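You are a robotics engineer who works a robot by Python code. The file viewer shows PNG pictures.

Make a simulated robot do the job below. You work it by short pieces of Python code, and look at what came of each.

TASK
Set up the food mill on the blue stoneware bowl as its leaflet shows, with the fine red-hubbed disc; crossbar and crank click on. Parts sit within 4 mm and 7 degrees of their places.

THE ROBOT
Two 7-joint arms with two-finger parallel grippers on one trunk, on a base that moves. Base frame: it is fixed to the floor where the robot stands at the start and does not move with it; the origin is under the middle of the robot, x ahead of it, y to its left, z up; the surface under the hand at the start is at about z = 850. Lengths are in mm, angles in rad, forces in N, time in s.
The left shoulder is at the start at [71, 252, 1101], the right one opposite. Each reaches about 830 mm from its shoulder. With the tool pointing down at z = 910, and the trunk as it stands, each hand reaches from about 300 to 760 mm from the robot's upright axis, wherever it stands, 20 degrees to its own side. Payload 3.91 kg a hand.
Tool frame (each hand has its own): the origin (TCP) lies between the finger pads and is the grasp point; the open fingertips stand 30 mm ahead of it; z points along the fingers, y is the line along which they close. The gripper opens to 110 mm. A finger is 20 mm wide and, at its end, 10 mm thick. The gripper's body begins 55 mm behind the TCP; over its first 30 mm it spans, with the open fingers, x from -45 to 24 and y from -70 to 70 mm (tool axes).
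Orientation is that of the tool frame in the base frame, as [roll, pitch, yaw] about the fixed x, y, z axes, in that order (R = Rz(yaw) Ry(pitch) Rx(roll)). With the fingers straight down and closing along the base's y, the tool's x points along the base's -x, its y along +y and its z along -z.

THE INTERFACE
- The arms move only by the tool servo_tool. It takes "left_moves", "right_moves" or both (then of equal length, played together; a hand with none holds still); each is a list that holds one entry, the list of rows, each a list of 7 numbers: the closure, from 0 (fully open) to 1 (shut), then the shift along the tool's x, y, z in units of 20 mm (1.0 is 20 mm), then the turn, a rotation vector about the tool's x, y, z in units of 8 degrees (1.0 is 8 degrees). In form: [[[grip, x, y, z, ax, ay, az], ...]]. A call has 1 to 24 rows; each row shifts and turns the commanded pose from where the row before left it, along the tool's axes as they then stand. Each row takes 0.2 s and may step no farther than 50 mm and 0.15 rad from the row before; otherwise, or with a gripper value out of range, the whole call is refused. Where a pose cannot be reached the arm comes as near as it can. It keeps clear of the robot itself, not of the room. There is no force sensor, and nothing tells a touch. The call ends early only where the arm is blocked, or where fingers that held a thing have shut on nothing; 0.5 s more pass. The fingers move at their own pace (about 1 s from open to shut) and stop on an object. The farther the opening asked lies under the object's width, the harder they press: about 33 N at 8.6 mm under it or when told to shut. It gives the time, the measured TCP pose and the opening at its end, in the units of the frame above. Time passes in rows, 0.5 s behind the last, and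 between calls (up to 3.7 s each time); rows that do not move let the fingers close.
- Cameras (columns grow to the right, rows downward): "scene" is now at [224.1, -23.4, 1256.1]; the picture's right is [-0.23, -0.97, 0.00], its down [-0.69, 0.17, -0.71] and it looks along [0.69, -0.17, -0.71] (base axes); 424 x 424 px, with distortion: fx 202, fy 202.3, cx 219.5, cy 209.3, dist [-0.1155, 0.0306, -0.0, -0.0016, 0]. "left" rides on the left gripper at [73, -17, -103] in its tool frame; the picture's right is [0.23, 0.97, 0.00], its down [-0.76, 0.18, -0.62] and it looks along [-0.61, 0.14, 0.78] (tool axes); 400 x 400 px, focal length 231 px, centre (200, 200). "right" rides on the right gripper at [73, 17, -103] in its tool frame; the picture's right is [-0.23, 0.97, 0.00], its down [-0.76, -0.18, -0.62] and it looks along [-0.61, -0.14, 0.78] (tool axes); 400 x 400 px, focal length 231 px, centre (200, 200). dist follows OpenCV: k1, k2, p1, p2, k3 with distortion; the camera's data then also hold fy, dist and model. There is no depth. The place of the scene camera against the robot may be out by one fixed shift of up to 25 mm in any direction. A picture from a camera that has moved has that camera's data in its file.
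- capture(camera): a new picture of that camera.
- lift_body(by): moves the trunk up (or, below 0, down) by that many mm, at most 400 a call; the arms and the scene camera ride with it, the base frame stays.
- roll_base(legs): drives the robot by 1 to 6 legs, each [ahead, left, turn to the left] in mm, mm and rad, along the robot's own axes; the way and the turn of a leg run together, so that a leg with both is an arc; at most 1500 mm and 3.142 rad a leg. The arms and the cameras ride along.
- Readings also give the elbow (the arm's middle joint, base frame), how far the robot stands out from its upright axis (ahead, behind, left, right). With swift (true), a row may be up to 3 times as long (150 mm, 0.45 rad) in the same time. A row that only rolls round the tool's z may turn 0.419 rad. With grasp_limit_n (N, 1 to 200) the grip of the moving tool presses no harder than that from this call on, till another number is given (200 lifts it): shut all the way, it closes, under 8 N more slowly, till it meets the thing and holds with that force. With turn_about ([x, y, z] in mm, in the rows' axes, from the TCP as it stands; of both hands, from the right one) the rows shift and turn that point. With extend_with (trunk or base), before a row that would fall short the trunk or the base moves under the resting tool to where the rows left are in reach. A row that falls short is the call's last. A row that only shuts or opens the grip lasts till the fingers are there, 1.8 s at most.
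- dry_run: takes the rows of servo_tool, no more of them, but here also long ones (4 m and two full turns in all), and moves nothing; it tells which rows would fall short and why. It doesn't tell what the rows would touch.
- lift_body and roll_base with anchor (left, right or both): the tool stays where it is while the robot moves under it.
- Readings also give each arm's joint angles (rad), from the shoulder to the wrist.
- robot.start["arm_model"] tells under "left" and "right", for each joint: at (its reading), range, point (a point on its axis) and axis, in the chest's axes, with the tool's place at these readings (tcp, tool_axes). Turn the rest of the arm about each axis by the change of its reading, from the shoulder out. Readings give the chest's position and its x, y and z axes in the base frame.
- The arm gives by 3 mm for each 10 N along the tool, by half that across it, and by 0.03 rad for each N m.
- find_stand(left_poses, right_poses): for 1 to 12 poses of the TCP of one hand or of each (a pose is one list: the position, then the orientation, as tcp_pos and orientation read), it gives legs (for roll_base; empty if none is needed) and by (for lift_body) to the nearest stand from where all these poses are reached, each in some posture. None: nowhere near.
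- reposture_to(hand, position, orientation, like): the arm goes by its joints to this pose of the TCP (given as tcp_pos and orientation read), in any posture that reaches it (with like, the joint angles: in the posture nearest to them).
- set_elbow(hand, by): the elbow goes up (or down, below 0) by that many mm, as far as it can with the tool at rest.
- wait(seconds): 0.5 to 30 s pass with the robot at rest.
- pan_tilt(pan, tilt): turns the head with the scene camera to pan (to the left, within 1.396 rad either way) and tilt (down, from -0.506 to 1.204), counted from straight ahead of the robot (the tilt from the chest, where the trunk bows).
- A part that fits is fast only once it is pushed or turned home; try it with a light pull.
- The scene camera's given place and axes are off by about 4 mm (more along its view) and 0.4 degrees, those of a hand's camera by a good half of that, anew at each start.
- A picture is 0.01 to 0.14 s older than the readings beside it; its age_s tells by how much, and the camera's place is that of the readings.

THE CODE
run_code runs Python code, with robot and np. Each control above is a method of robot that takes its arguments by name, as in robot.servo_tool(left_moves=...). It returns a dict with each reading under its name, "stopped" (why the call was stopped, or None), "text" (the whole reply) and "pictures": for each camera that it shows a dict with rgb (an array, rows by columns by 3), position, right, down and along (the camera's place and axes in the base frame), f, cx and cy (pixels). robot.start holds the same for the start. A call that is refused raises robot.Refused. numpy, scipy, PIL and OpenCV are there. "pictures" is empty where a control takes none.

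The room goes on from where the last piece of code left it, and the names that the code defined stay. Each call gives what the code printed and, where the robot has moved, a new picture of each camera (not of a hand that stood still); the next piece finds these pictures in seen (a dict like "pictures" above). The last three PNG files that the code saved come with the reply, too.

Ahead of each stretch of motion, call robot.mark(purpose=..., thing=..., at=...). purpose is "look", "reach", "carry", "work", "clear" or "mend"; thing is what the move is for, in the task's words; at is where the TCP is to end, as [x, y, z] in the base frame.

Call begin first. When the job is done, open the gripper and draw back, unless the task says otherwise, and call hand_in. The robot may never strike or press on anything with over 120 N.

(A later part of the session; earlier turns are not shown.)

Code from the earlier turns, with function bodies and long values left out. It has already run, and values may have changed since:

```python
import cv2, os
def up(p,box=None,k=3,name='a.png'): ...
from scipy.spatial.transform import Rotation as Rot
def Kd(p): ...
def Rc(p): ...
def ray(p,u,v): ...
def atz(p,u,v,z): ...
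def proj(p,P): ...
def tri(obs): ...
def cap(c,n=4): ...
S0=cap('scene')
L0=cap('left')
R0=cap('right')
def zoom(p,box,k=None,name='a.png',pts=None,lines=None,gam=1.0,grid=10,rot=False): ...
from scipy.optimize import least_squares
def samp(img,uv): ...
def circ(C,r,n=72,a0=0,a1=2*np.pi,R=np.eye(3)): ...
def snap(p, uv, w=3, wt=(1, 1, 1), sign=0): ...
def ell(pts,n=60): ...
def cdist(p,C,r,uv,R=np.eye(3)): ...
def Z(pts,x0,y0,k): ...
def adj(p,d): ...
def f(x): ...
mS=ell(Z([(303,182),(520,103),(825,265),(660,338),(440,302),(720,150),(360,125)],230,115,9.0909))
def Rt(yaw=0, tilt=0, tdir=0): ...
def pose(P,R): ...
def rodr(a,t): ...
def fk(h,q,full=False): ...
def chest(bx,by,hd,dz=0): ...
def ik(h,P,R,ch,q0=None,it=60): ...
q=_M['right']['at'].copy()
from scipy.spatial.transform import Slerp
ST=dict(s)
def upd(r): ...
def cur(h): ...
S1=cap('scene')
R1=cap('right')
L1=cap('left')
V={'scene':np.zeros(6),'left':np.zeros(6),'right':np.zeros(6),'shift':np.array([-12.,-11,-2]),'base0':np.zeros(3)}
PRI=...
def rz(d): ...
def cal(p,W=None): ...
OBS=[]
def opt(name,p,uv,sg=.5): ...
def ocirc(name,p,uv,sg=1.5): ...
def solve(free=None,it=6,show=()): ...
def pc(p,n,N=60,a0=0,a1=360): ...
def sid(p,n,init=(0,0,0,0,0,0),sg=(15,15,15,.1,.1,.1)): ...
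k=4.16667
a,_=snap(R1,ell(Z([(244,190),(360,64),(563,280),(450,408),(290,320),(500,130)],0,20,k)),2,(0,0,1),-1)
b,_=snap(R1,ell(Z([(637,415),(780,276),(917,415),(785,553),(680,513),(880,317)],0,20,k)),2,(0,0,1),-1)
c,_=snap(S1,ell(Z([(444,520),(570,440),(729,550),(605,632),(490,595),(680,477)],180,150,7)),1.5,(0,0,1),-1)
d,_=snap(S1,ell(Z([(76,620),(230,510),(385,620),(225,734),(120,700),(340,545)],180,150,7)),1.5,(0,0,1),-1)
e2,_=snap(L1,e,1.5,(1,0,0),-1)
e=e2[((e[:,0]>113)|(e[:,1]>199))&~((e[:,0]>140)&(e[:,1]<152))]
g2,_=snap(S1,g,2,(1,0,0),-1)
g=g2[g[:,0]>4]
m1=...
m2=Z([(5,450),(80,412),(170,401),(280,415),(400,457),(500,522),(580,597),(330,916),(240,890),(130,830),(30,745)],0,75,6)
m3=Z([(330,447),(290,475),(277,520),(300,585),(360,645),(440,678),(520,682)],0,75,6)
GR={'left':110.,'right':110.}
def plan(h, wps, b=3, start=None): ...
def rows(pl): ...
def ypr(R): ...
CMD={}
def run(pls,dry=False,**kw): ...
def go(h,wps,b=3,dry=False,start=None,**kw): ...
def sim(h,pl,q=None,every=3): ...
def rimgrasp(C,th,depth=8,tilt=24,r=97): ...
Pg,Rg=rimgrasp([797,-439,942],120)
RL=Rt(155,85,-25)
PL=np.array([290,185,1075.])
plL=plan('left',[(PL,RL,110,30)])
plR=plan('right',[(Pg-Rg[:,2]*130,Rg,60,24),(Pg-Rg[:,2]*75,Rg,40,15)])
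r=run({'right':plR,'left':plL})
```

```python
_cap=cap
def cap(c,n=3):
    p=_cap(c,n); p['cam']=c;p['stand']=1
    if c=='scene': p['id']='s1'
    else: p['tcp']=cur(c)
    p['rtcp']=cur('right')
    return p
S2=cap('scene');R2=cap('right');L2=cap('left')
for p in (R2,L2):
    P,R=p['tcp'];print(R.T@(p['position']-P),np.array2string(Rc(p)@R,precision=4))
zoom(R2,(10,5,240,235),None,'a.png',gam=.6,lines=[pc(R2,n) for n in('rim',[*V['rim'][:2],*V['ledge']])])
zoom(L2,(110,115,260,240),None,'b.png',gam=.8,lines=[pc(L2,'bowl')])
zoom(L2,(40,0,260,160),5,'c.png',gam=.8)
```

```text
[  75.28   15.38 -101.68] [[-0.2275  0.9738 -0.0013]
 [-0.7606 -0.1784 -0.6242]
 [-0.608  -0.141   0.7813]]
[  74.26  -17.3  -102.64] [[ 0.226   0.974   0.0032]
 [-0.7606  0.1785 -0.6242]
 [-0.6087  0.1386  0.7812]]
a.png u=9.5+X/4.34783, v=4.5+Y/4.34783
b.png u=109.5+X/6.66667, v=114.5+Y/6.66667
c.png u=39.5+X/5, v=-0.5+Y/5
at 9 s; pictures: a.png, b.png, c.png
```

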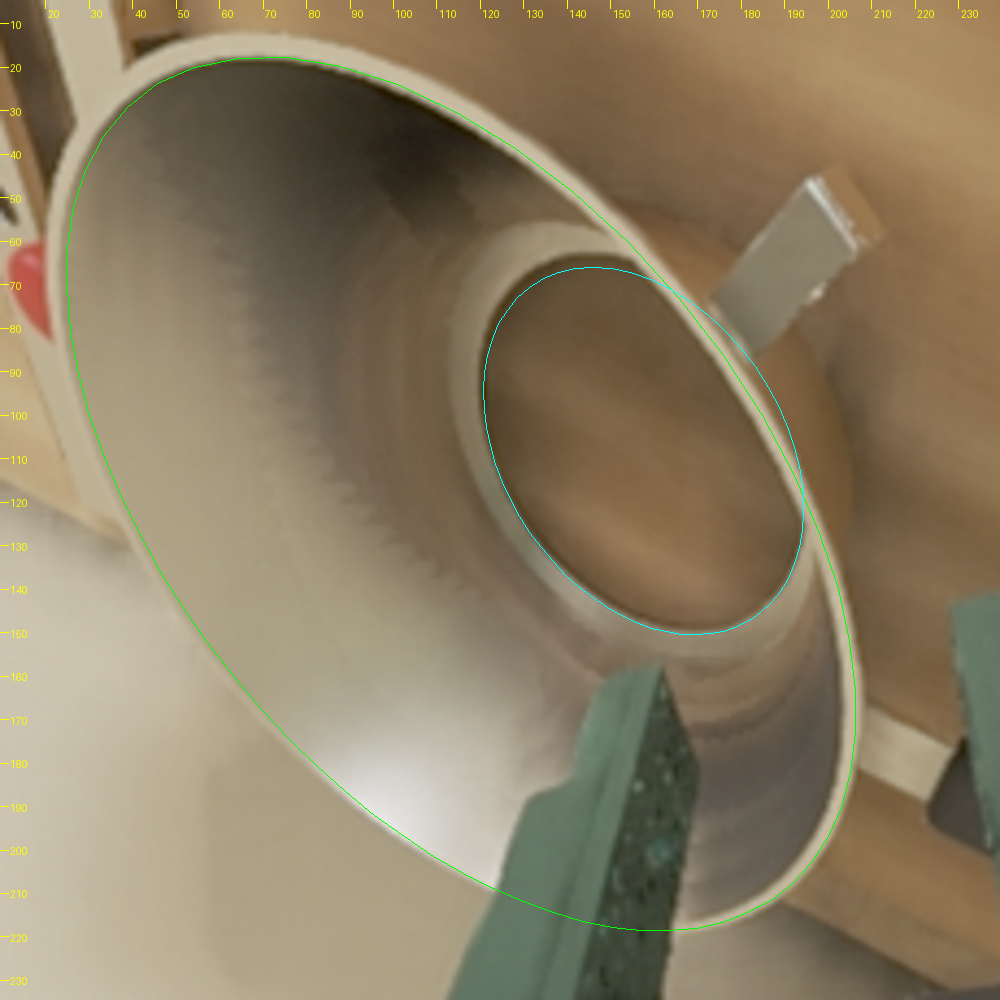

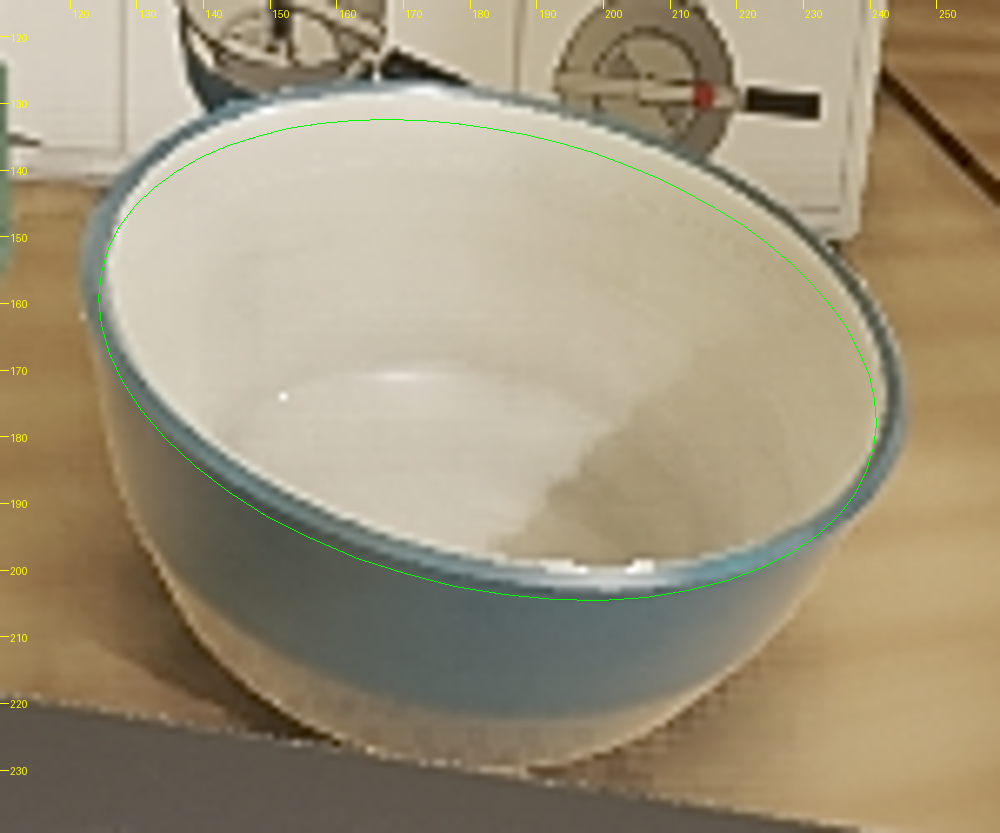

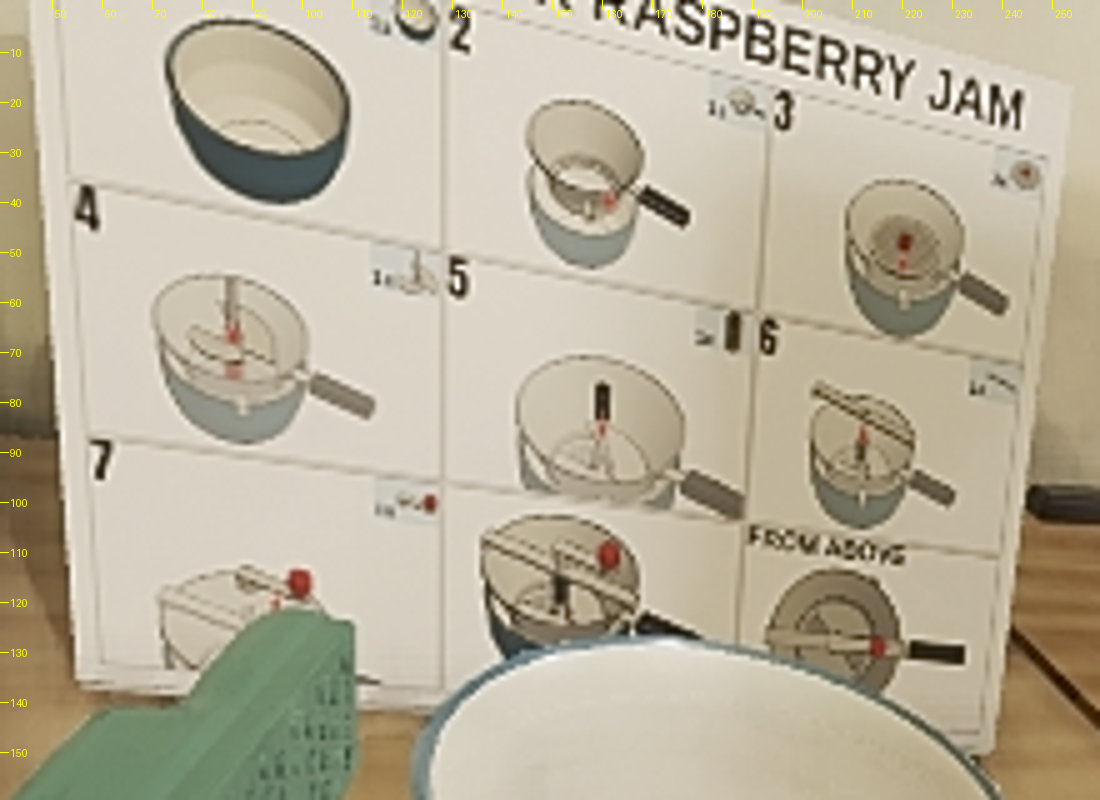

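```python
E=lambda e:Rot.from_euler('xyz',e).as_matrix()
R0['tcp']=(np.array([328.4,-374.5,1179.0]),E([3.141,0,3.139]));L0['tcp']=(np.array([432.9,8.7,1173.2]),E([-3.141,-.001,-3.14]))
R1['tcp']=(np.array([500.8,-309.9,1179.1]),E([3.141,.001,-2.33]));L1['tcp']=(np.array([294.7,30,1173.2]),E([3.14,0,-2.331]))
def rel(p):
    P,R=p['tcp'];M=(Rc(p)@R).T; M0=(Rc(p0:=(R0 if p['cam']=='right' else L0))@p0['tcp'][1]).T
    print(p['cam'],R.T@(p['position']-P),np.degrees(Rot.from_matrix(M@M0.T).as_rotvec()))
for p in (R0,R1,R2,L0,L1,L2): rel(p)
print(seen['right']['position'],R2['position'],r['pictures'].keys())
k=4.34783
m4=Z([(48,270),(62,170),(125,68),(255,33),(400,62),(560,165),(700,297),(790,455),(850,625),(866,710),(845,825),(790,895),(690,932),(480,885),(340,790),(220,665),(125,535)],10,5,k);ocirc('rim',R2,m4,.7)
m5=Z([(485,390),(500,315),(540,268),(590,254),(630,258),(505,480),(560,560),(630,618),(700,631),(770,600),(800,545)],10,5,k)
OBS.append((R2,lambda c,W,uv=m5:cdist(c,[*W['rim'][:2],W['ledge'][0]],W['ledge'][1],uv)/.7,{'rim','ledge'}))
opt('hook',R2,Z((840,213),10,5,k))
e,_=snap(L2,ell(Z([(107,265),(200,131),(380,93),(700,168),(885,390),(780,535),(600,570),(300,497),(150,372)],110,115,6.6667)),1.5,(1,0,0),-1);ocirc('bowl',L2,e)
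opt('p7',L2,(238.5,150.3));opt('p6',L2,(54.3,137))
V['lt']=np.array([781,-160,1111.]);opt('lt',S1,(152.5,128));opt('lt',S0,(214,89));opt('lt',L2,(254.3,17))
solve()
zoom(L2,(240,75,400,185),None,'a.png',gam=.8,lines=[pc(L2,n) for n in('red','blue','rim')])
C=V['rim'][:2]
zoom(R2,(10,5,240,235),None,'b.png',gam=.6,lines=[pc(R2,n) for n in('rim',[*C,*V['ledge']],[*C,V['ledge'][0],61.5],[*C,V['rim'][2],V['rim'][3]-3],[*C,855,64])])
```

```text
right [  72.54   16.97 -101.59] [ 0. -0. -0.]
right [  72.68   16.47 -101.36] [0.06 0.   0.23]
right [  75.28   15.38 -101.68] [-0.1  -0.15  0.22]
left [  74.73  -15.94 -101.82] [ 0. -0.  0.]
left [  71.98  -15.57 -101.22] [0.09 0.04 0.05]
left [  74.26  -17.3  -102.64] [ 0.11 -0.04  0.12]
[ 642.2 -319.7 1087.7] [ 642.2 -319.7 1087.7] dict_keys([])
cost 57.7 step 0.16
scene [ 0.99  0.39 -0.13 -0.33  0.25 -0.25] +- [2.89 2.89 3.75 0.15 0.14 0.14]
left [-1.25  1.74  3.77 -0.43  0.02  0.19] +- [1.02 0.81 1.42 0.11 0.1  0.14]
right [ 1.34  0.64 -0.85 -0.14  0.16 -0.05] +- [1.11 1.05 1.21 0.09 0.12 0.11]
shift [-0. -0. -0.] +- [0.01 0.01 0.01]
base0 [ 1.69 -0.51  0.01] +- [1.04 1.51 0.11]
p0 [ 408.59   55.06 1238.66] +- [1.68 1.16 1.18]
p1 [ 408.55   34.38 1238.79] +- [1.69 1.09 1.19]
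p2 [ 408.48  -15.42 1238.92] +- [1.66 1.06 1.17]
p3 [ 408.63  -35.94 1238.81] +- [1.63 1.15 1.15]
p4 [ 576.82 -288.34  883.55] +- [1.52 1.23 1.73]
p5 [ 597.5  -442.94  883.8 ] +- [1.76 1.63 2.47]
p6 [709.54 288.1  850.14] +- [3.64 1.58 2.62]
p7 [ 630.01 -130.75  852.61] +- [2.22 1.14 2.05]
p8 [ 497.49 -220.8   853.29] +- [2.48 2.72 4.82]
bowl [476.77  97.83 948.89  90.07] +- [1.64 0.46 1.36 0.48]
red [ 597.03 -442.21  870.91   59.33] +- [1.38 1.48 1.83 0.34]
blue [ 577.03 -288.26  870.12   59.49] +- [1.43 1.18 1.71 0.33]
rim [ 795.06 -434.67  944.87   98.23] +- [1.18 1.32 1.3  0.55]
s0 [ -7.63 -10.65  -3.12  -0.01   0.02  -0.03] +- [3.62 3.14 3.57 0.09 0.09 0.09]
s1 [ -5.32 -11.77  -2.97  -0.03   0.03   0.02] +- [3.79 3.43 3.62 0.09 0.09 0.09]
ledge [864.12  50.03] +- [1.66 0.39]
hend [ 802.2  -237.38  915.42] +- [3.48 1.52 2.73]
hook [ 703.8  -381.28  905.97] +- [1.29 1.31 2.03]
sptop [ 677.31 -523.88  900.44] +- [2.94 2.5  3.9 ]
lt [ 777.25 -157.46 1114.56] +- [3.45 1.6  1.34]
a.png u=239.5+X/6.25, v=74.5+Y/6.25
b.png u=9.5+X/4.34783, v=4.5+Y/4.34783
at 9 s; pictures: a.png, b.png
```

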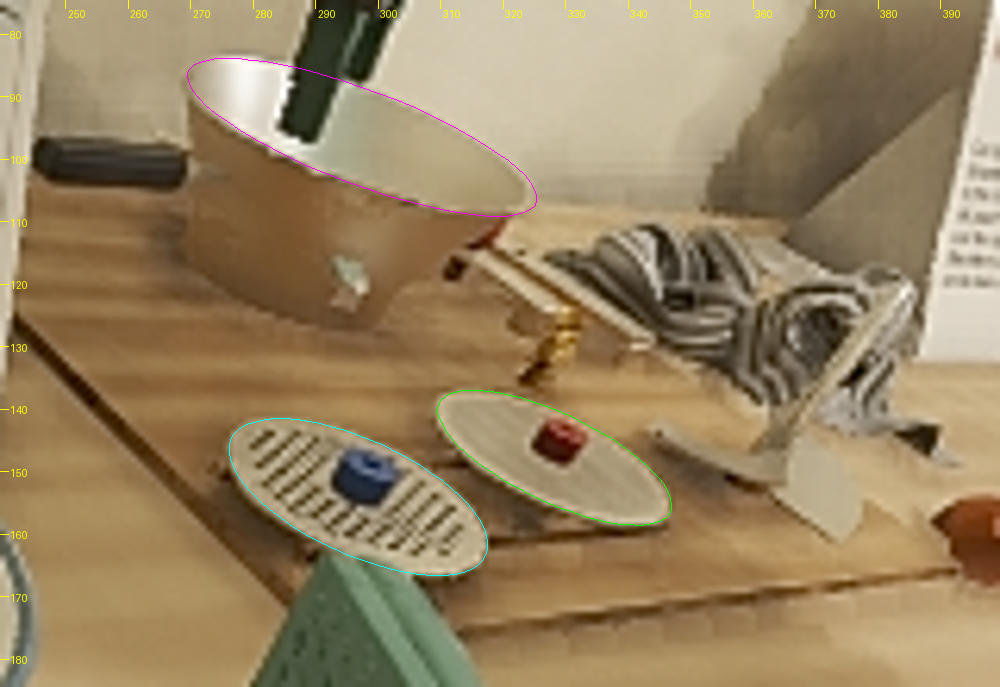

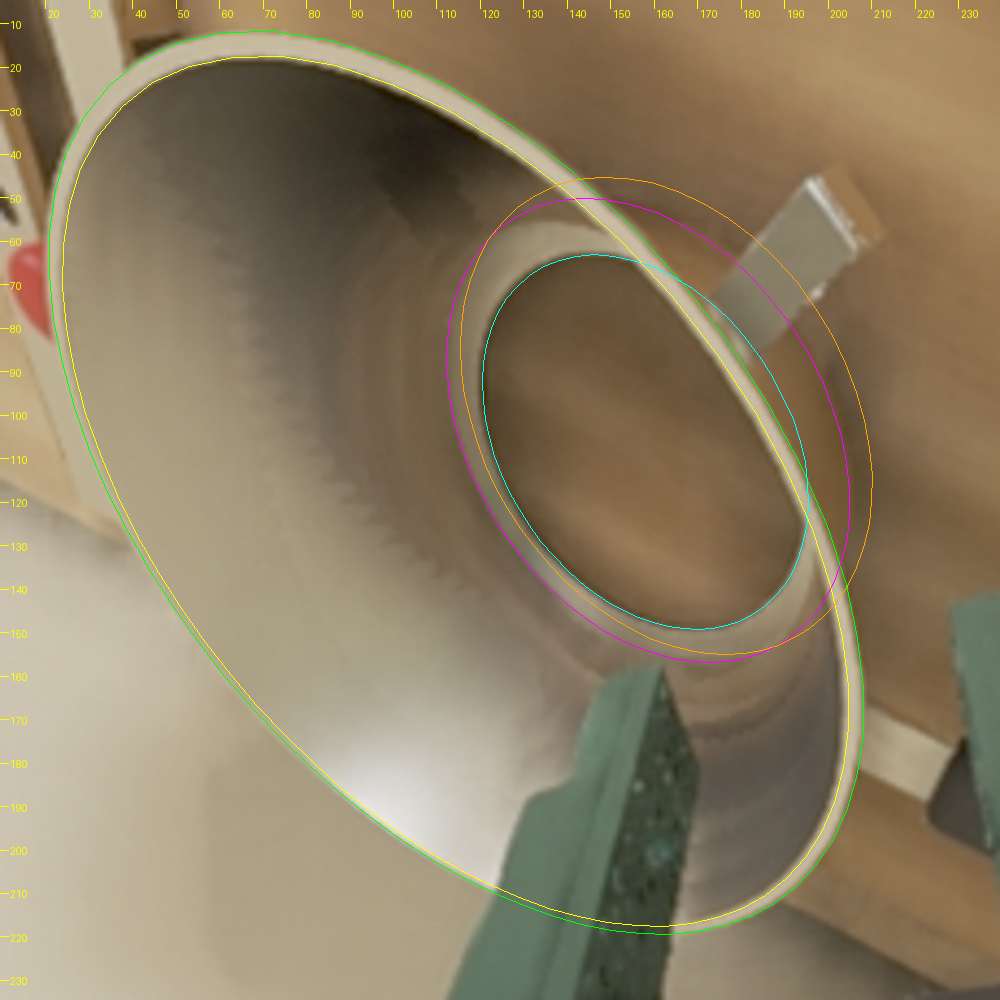

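```python
C=V['rim'][:2]
def sil(p,u,v,C):
    c=cal(p);o=c['position'];d=ray(c,u,v);return o,d
# radius of the ray from the body's axis as a function of height; the wall must be tangent to it
for p,u,v in [(L2,309.5,116.2),(L2,305,119.3),(L2,301,123.3),(L2,298,126.6),(L2,269.3,108),(L2,269.3,114),(R2,205.5,115),(R2,200,91)]:
    o,d=sil(p,u,v,C); zs=np.array([860,870,880,890,900,910,920,930]); print(p['cam'],u,v,np.linalg.norm((o+d*((zs-o[2])/d[2])[:,None])[:,:2]-C,axis=1).round(1))
for u,v in [(197.5,44.5),(207.5,61.5),(173,73.5),(182.5,86),(201.5,42.5),(213,57.5)]:
    print([ (round(np.linalg.norm(q:=atz(cal(R2),u,v,z)[:2]-C),1),round(np.degrees(np.arctan2(q[1],q[0])),1)) for z in (894,900,906)])
zoom(R2,(160,30,240,130),None,'a.png',gam=.7)
zoom(L2,(260,80,335,135),None,'b.png',gam=.8,pts=[(309.5,116.2),(305,119.3),(301,123.3),(298,126.6),(269.3,108),(269.3,114)])
P,R=R2['tcp']; g=ST['right_finger_gap']/2
fl=[proj(cal(R2),[P+R@np.array([x_,s_*g,z_]) for x_,z_ in((10,-30),(10,30),(-10,30),(-10,-30))]) for s_ in(1,-1)]
zoom(R2,(100,130,300,260),None,'c.png',gam=.6,lines=fl)
```

```text
left 309.5 116.2 [161.5 130.  101.4  78.9  68.9  76.5  97.5 125.5]
left 305 119.3 [106.3  80.9  63.9  62.5  77.6 102.1 130.8 161.6]
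left 301 123.3 [ 61.5  55.8  66.9  88.5 115.  143.6 173.3 203.7]
left 298 126.6 [ 55.2  71.3  94.5 120.9 148.7 177.3 206.4 235.8]
left 269.3 108 [ 88.4  72.7  69.9  81.4 102.5 128.6 157.2 187.1]
left 269.3 114 [ 61.   71.9  92.1 116.9 143.9 172.1 201.  230.3]
right 205.5 115 [60.6 65.2 70.1 75.2 80.5 85.9 91.5 97.1]
right 200 91 [ 61.2  66.8  72.5  78.3  84.   89.7  95.5 101.2]
[(np.float64(101.4), np.float64(154.6)), (np.float64(104.1), np.float64(153.9)), (np.float64(106.8), np.float64(153.3))]
[(np.float64(99.8), np.float64(146.7)), (np.float64(102.7), np.float64(146.5)), (np.float64(105.5), np.float64(146.3))]
[(np.float64(68.3), np.float64(156.8)), (np.float64(72.0), np.float64(155.7)), (np.float64(75.7), np.float64(154.6))]
[(np.float64(67.8), np.float64(146.1)), (np.float64(71.6), np.float64(145.8)), (np.float64(75.5), np.float64(145.6))]
[(np.float64(104.8), np.float64(153.8)), (np.float64(107.4), np.float64(153.2)), (np.float64(110.0), np.float64(152.6))]
[(np.float64(105.4), np.float64(146.4)), (np.float64(108.1), np.float64(146.2)), (np.float64(110.8), np.float64(146.0))]
a.png u=159.5+X/10, v=29.5+Y/10
b.png u=259.5+X/13.3333, v=79.5+Y/13.3333
c.png u=99.5+X/5, v=129.5+Y/5
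at 9 s; pictures: a.png, b.png, c.png
```

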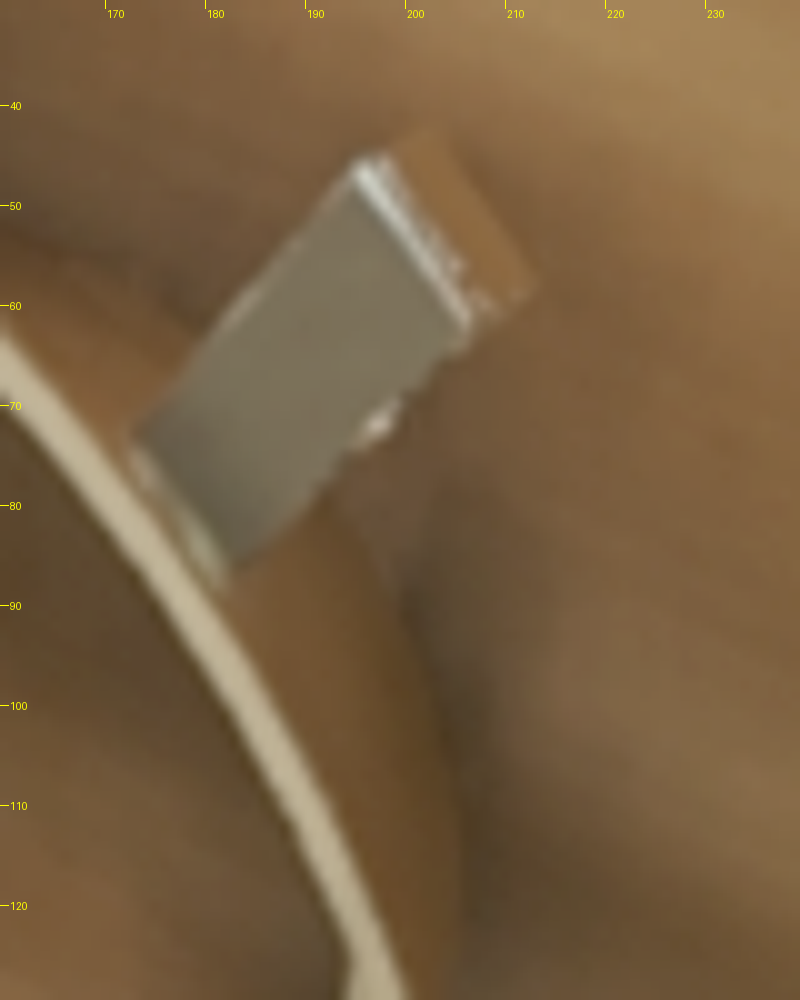

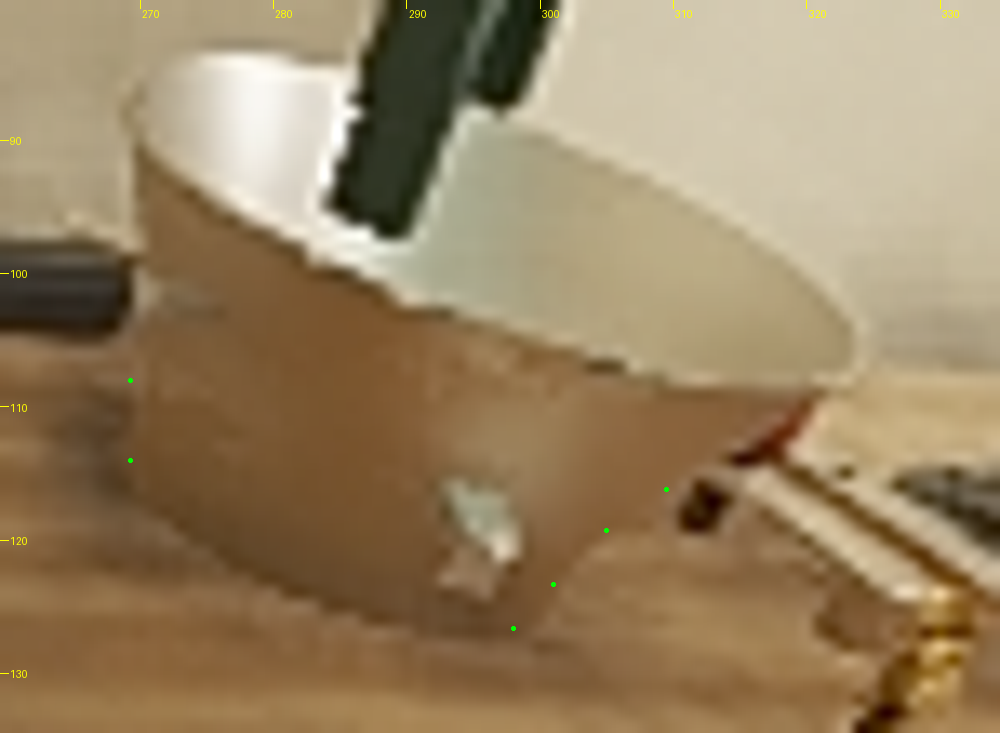

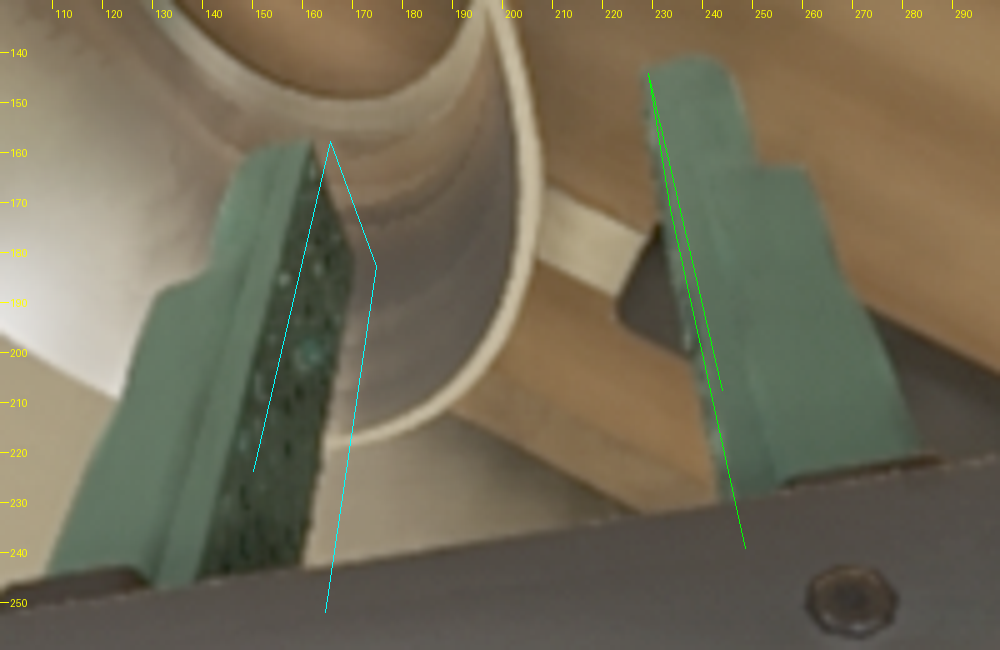

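```python
CB=np.array([795.5,-433.7,944.7])
Pg,Rg=rimgrasp(CB,120,5,30,96.5)
robot.mark(purpose='reach',thing='food mill body',at=[float(v) for v in Pg])
pl=plan('right',[(Pg-Rg[:,2]*42,Rg,32,18),(Pg,Rg,24,15)],2)
pl+=[(Pg,Rg,0)]
r=run({'right':pl})
R3=cap('right');rel(R3)
zoom(R3,(0,0,300,260),None,'a.png',gam=.6,lines=[pc(R3,n) for n in('rim',[*C,*V['ledge']])],grid=20)
```

```text
right 8 rows t 11.3 P [ 748.3 -351.1  940.4] err [-0.2   1.19  0.03] rot err [0.4  0.56 0.11] gap 2.8 q [-0.157, 2.19, 0.241, 1.602, -1.513, 1.361, -2.51] stopped None
right [  73.37   16.19 -103.24] [ 0.06 -0.04  0.22]
a.png u=-0.5+X/3.33333, v=-0.5+Y/3.33333
at 11 s; pictures: scene, right, a.png
```

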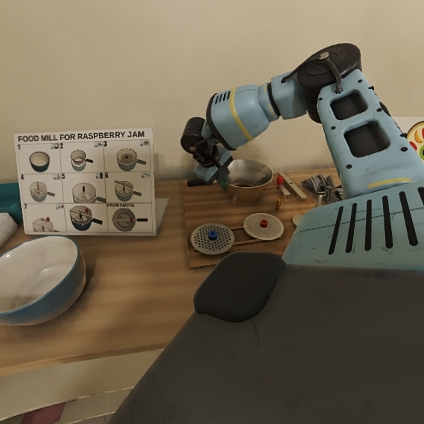

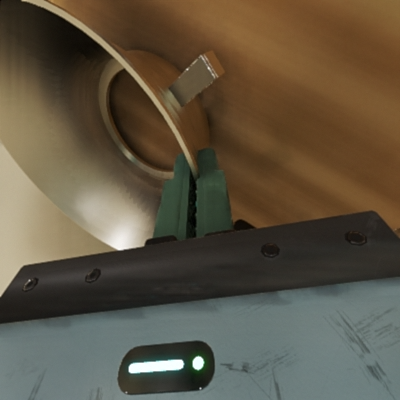

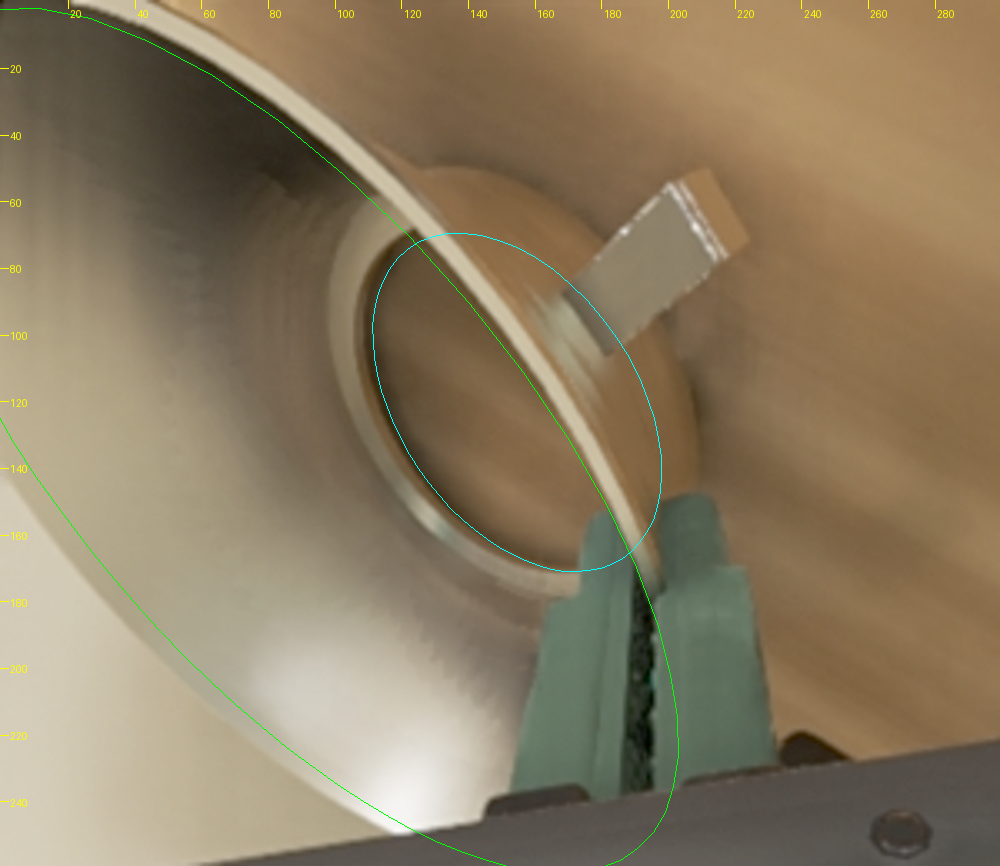

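```python
S3=cap('scene');L3=cap('left')
def tiltR(a): return cv2.Rodrigues(np.radians([a[0],a[1],0.]))[0]
BODY={'rim':(0,98.2),'rimi':(0,95.2),'ledge':(-80.8,50.0)}
def bc(x,n,N=90,parts=BODY):
    M=tiltR(x[3:5]);h,r_=parts[n] if isinstance(n,str) else n;return circ(x[:3]+M[:,2]*h,r_,N,R=M)
def fitround(obs,x0,parts=BODY,prior=None):
    def f(x):
        M=tiltR(x[3:5]);return np.concatenate([cdist(c,x[:3]+M[:,2]*parts[n][0],parts[n][1],np.array(uv,float),M) for c,n,uv in obs]+([(x-x0)/prior] if prior is not None else []))
    o=least_squares(f,np.array(x0,float),loss='soft_l1');print('fit',o.x,'rms',np.sqrt(np.mean(o.fun**2)).round(2));return o.x
k=3.3333
o3=[(cal(R3),'rim',Z([(160,5),(250,66),(340,134),(430,220),(520,330),(590,435),(635,525),(8,480),(100,610),(200,705),(300,777),(385,828)],0,0,k)),
(cal(R3),'rimi',Z([(72,2),(160,33),(250,88),(340,159),(420,237),(510,342),(580,448),(618,520)],0,0,k)),
(cal(R3),'ledge',Z([(410,229),(372,262),(353,320),(365,400),(400,470),(450,528),(510,567),(570,581)],0,0,k))]
xb=fitround(o3,[795,-434,945,0,0])
zoom(R3,(0,0,300,260),None,'a.png',gam=.6,lines=[proj(cal(R3),bc(xb,n)) for n in BODY],grid=20)
zoom(L3,(240,70,340,140),None,'b.png',gam=.8,lines=[proj(cal(L3),bc(xb,'rim')),pc(L3,'rim')])
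zoom(S3,(180,145,290,215),None,'c.png',gam=.6,lines=[proj(cal(S3),bc(xb,'rim')),pc(S3,'rim')])
```

```text
fit [ 790.24 -434.57  948.92   -1.63   -1.98] rms 0.87
a.png u=-0.5+X/3.33333, v=-0.5+Y/3.33333
b.png u=239.5+X/10, v=69.5+Y/10
c.png u=179.5+X/9.09091, v=144.5+Y/9.09091
at 11 s; pictures: a.png, b.png, c.png
```

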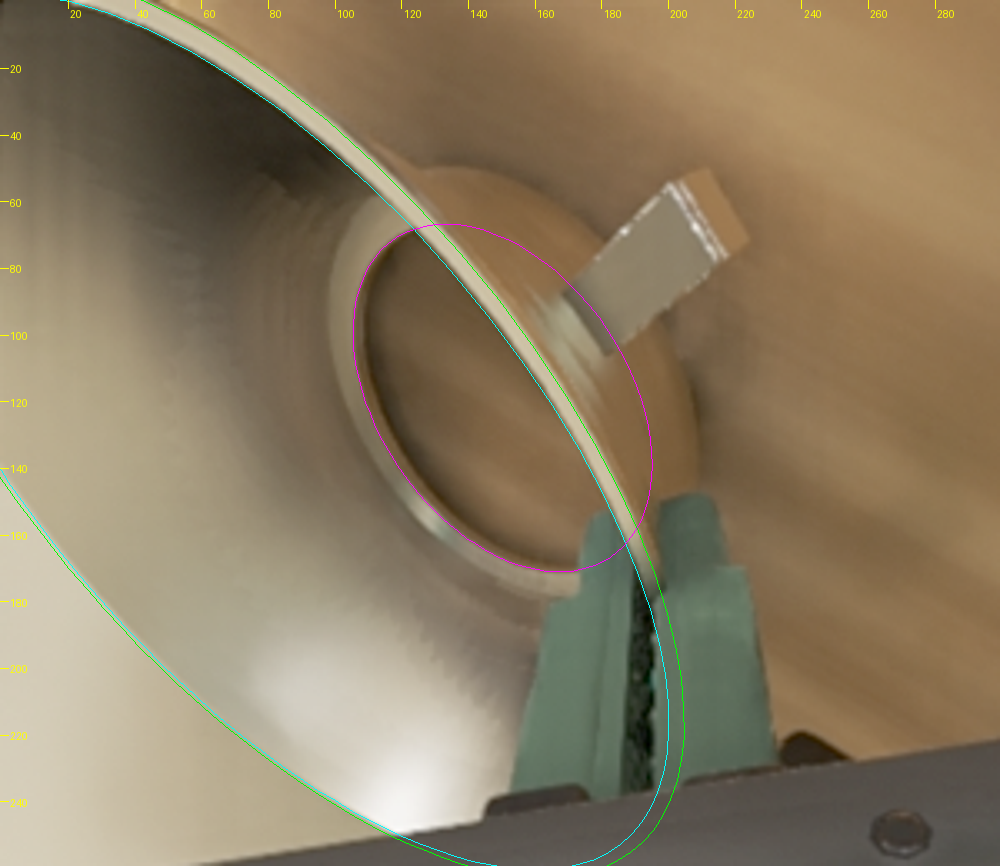

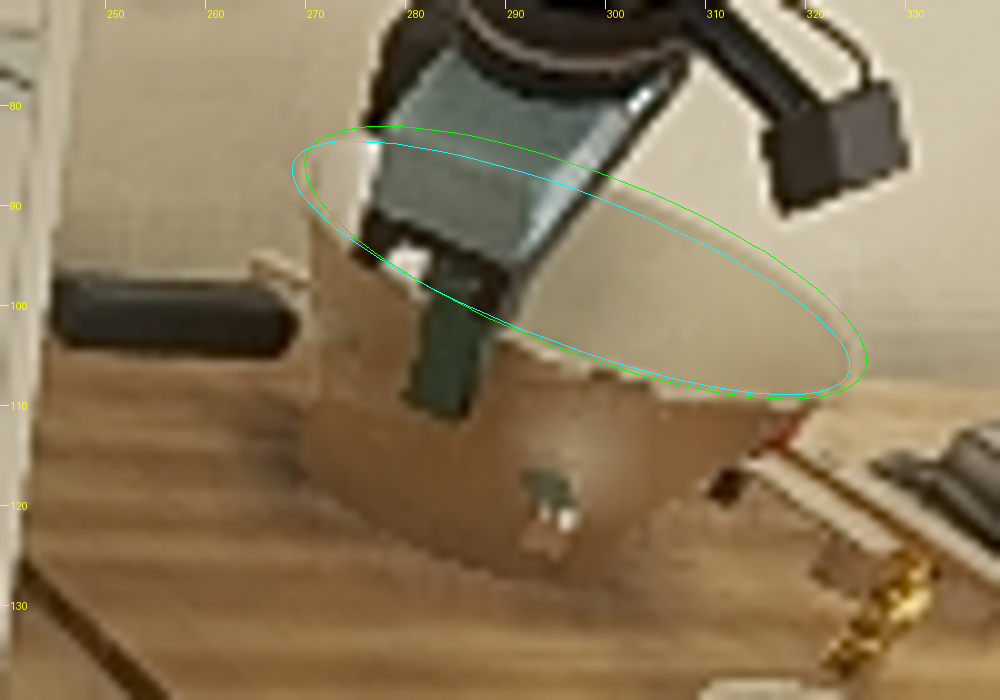

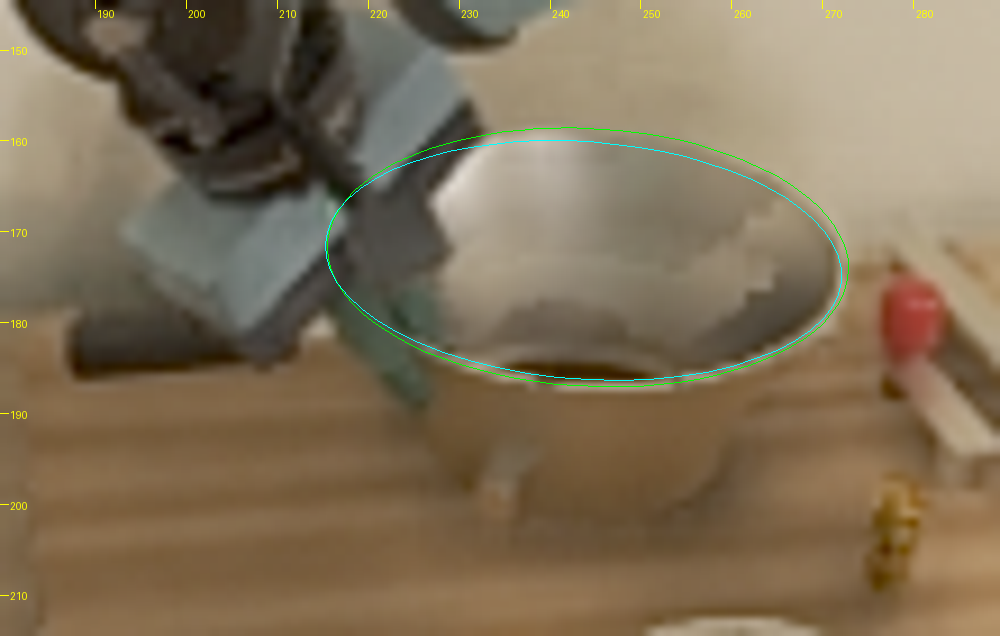

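```python
def hold(Pobj,Robj,h='right',tcp=None):
    P,R=tcp or cur(h); return Robj.T@(P-Pobj),Robj.T@R
def at(H,Pobj,Robj): return np.array(Pobj,float)+Robj@H[0],Robj@H[1]
HB=hold(xb[:3],tiltR(xb[3:5]))
M0=tiltR(xb[3:5])
w1=[(*at(HB,(788,-433,985),M0),0,18),(*at(HB,(735,-420,1060),rz(-24)),0,25,.12)]
pl1=plan('right',w1,2)
w2=[(*at(HB,c,rz(a)),0,46,.145) for c,a in [((650,-375,1066),-55),((570,-300,1068),-88),((510,-190,1068),-121),((482,-50,1066),-153),((477,98,1060),-180)]]
pl2=plan('right',w2,3,start=pl1[-1][:2])
print(len(pl1),len(pl2))
q=sim('right',pl1);q=sim('right',pl2,q)
run({'right':(pl1+pl2[1:])[::2]+[pl2[-1]]},dry=True);
```

```text
9 23
0 [ 748. -351.  940.] [-0.16  2.19  0.24  1.6  -1.51  1.36 -2.51] 0.0 elbow [ 530. -489. 1238.]
3 [ 746. -349.  974.] [-0.09  2.2   0.25  1.59 -1.47  1.43 -2.53] 0.0 elbow [ 522. -493. 1251.]
6 [ 735. -332. 1035.] [-0.09  2.3   0.31  1.44 -1.27  1.62 -2.41] 0.0 elbow [ 516. -469. 1272.]
8 [ 731. -326. 1055.] [-0.09  2.33  0.32  1.37 -1.19  1.68 -2.35] 0.0 elbow [ 514. -460. 1278.]
0 [ 731. -326. 1055.] [-0.09  2.33  0.32  1.37 -1.19  1.68 -2.35] 0.0 elbow [ 514. -460. 1278.]
3 [ 716. -313. 1058.] [-0.13  2.37  0.33  1.32 -1.09  1.74 -2.16] 0.0 elbow [ 515. -444. 1280.]
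6 [ 687. -286. 1062.] [-0.17  2.42  0.34  1.26 -0.86  1.8  -1.77] 0.0 elbow [ 516. -426. 1281.]
9 [ 655. -256. 1063.] [-0.15  2.43  0.32  1.28 -0.64  1.78 -1.33] 0.0 elbow [ 512. -425. 1286.]
12 [ 619. -216. 1063.] [-0.09  2.45  0.28  1.39 -0.44  1.63 -0.88] 0.0 elbow [ 503. -429. 1299.]
15 [ 584. -157. 1062.] [-0.04  2.51  0.26  1.52 -0.26  1.37 -0.45] 0.0 elbow [ 489. -420. 1318.]
18 [ 548.  -75. 1060.] [-0.09  2.54  0.44  1.61 -0.29  1.09  0.12] 0.0 elbow [ 491. -403. 1316.]
21 [ 521.    8. 1056.] [-0.31  2.54  0.82  1.59 -0.66  0.96  0.8 ] 0.0 elbow [ 514. -367. 1279.]
22 [ 519.   14. 1055.] [-0.34  2.54  0.87  1.58 -0.7   0.97  0.86] 0.0 elbow [ 517. -364. 1274.]
16 rows: every row is in reach
at 11 s; pictures: scene
```

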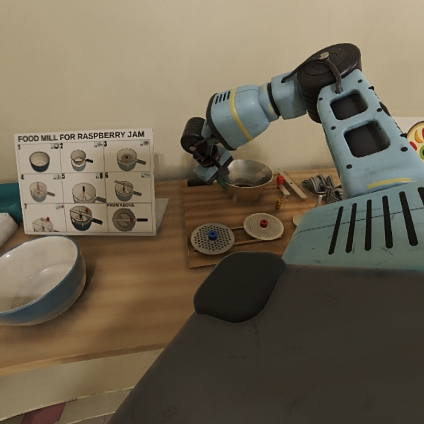

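```python
robot.mark(purpose='carry',thing='food mill body',at=[float(v) for v in at(HB,(477,98,1000),rz(-180))[0]])
r=run({'right':pl1})
R4=cap('right',1);rel(R4)
a,_=snap(R4,np.array(o3[1][2]),8,(1,1,1),1); sh=np.linalg.norm(a-o3[1][2],axis=1); print(sh)
if not r['stopped'] and r['right_finger_gap']>1.5 and np.median(sh)<6:
    r=run({'right':plan('right',w2,3)})
    upd(robot.pan_tilt(pan=-0.15,tilt=0.6))
```

```text
right 8 rows t 13.2 P [ 730.2 -326.6 1055.7] err [-0.31 -0.17  0.4 ] rot err [ 0.17 -0.48 -0.1 ] gap 2.3 q [-0.086, 2.334, 0.314, 1.372, -1.192, 1.674, -2.347] stopped None
right [  72.26   17.77 -102.29] [-0.12 -0.08  0.35]
[0.7 0.6 0.1 0.4 1.  0.3 0.2 0.3]
right 22 rows t 18.1 P [ 519.4   16.6 1054. ] err [ 0.24  2.25 -1.3 ] rot err [-0.69  0.04  0.38] gap 2.3 q [-0.374, 2.527, 0.916, 1.567, -0.744, 1.004, 0.887] stopped None
at 20 s; pictures: scene, right
```

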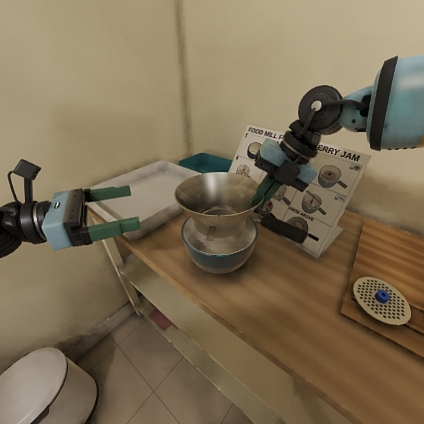

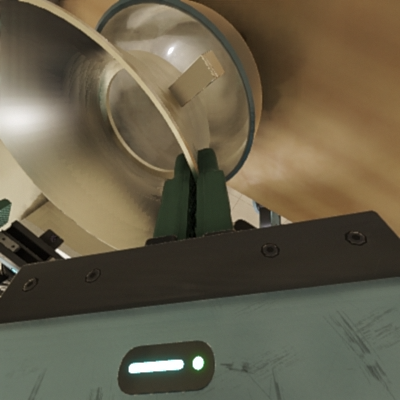

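```python
S5=cap('scene');L5=cap('left');R5=cap('right');rel(R5);rel(L5);rel(L3)
print(cur('right')[0],cur('left')[0],L2['position'],L3['position'],L5['position'],S1['position'],S2['position'],S3['position'],S5['position'])
sid(S5,'s5',V['s1'],(2,2,2,.15,.15,.15))
P,R=cur('right'); Ro=R@HB[1].T; Po=P-Ro@HB[0]; xb5=np.r_[Po,np.degrees([-Ro[1,2],Ro[0,2]])];print(xb5)
zoom(R5,(0,0,300,260),None,'a.png',gam=.6,lines=[proj(cal(R5),bc(xb5,n)) for n in BODY]+[pc(R5,'bowl')],grid=20)
zoom(L5,(90,40,300,240),5,'b.png',gam=.8,lines=[proj(cal(L5),bc(xb5,'rim')),pc(L5,'bowl')])
zoom(S5,(165,160,290,285),8,'c.png',gam=.6,lines=[proj(cal(S5),bc(xb5,'rim')),pc(S5,'bowl')])
```

```text
right [  71.38   18.36 -102.51] [ 0.06 -0.1   0.23]
left [  72.25  -17.76 -102.63] [ 0.03  0.11 -0.08]
left [  73.24  -17.39 -102.74] [-0.14 -0.   -0.07]
[ 518.4   14.6 1054.8] [ 288.1  185.6 1072.6] [ 208.4  242.4 1153.6] [ 208.1  242.  1153.2] [ 208.2  242.2 1153.1] [ 196.3 -217.9 1270.2] [ 196.4 -217.8 1269.8] [ 196.5 -217.8 1269.8] [ 177.9 -129.9 1275.6]
[ 475.76   98.06 1058.61   -0.64    0.06]
a.png u=-0.5+X/3.33333, v=-0.5+Y/3.33333
b.png u=89.5+X/5, v=39.5+Y/5
c.png u=164.5+X/8, v=159.5+Y/8
at 20 s; pictures: a.png, b.png, c.png
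```

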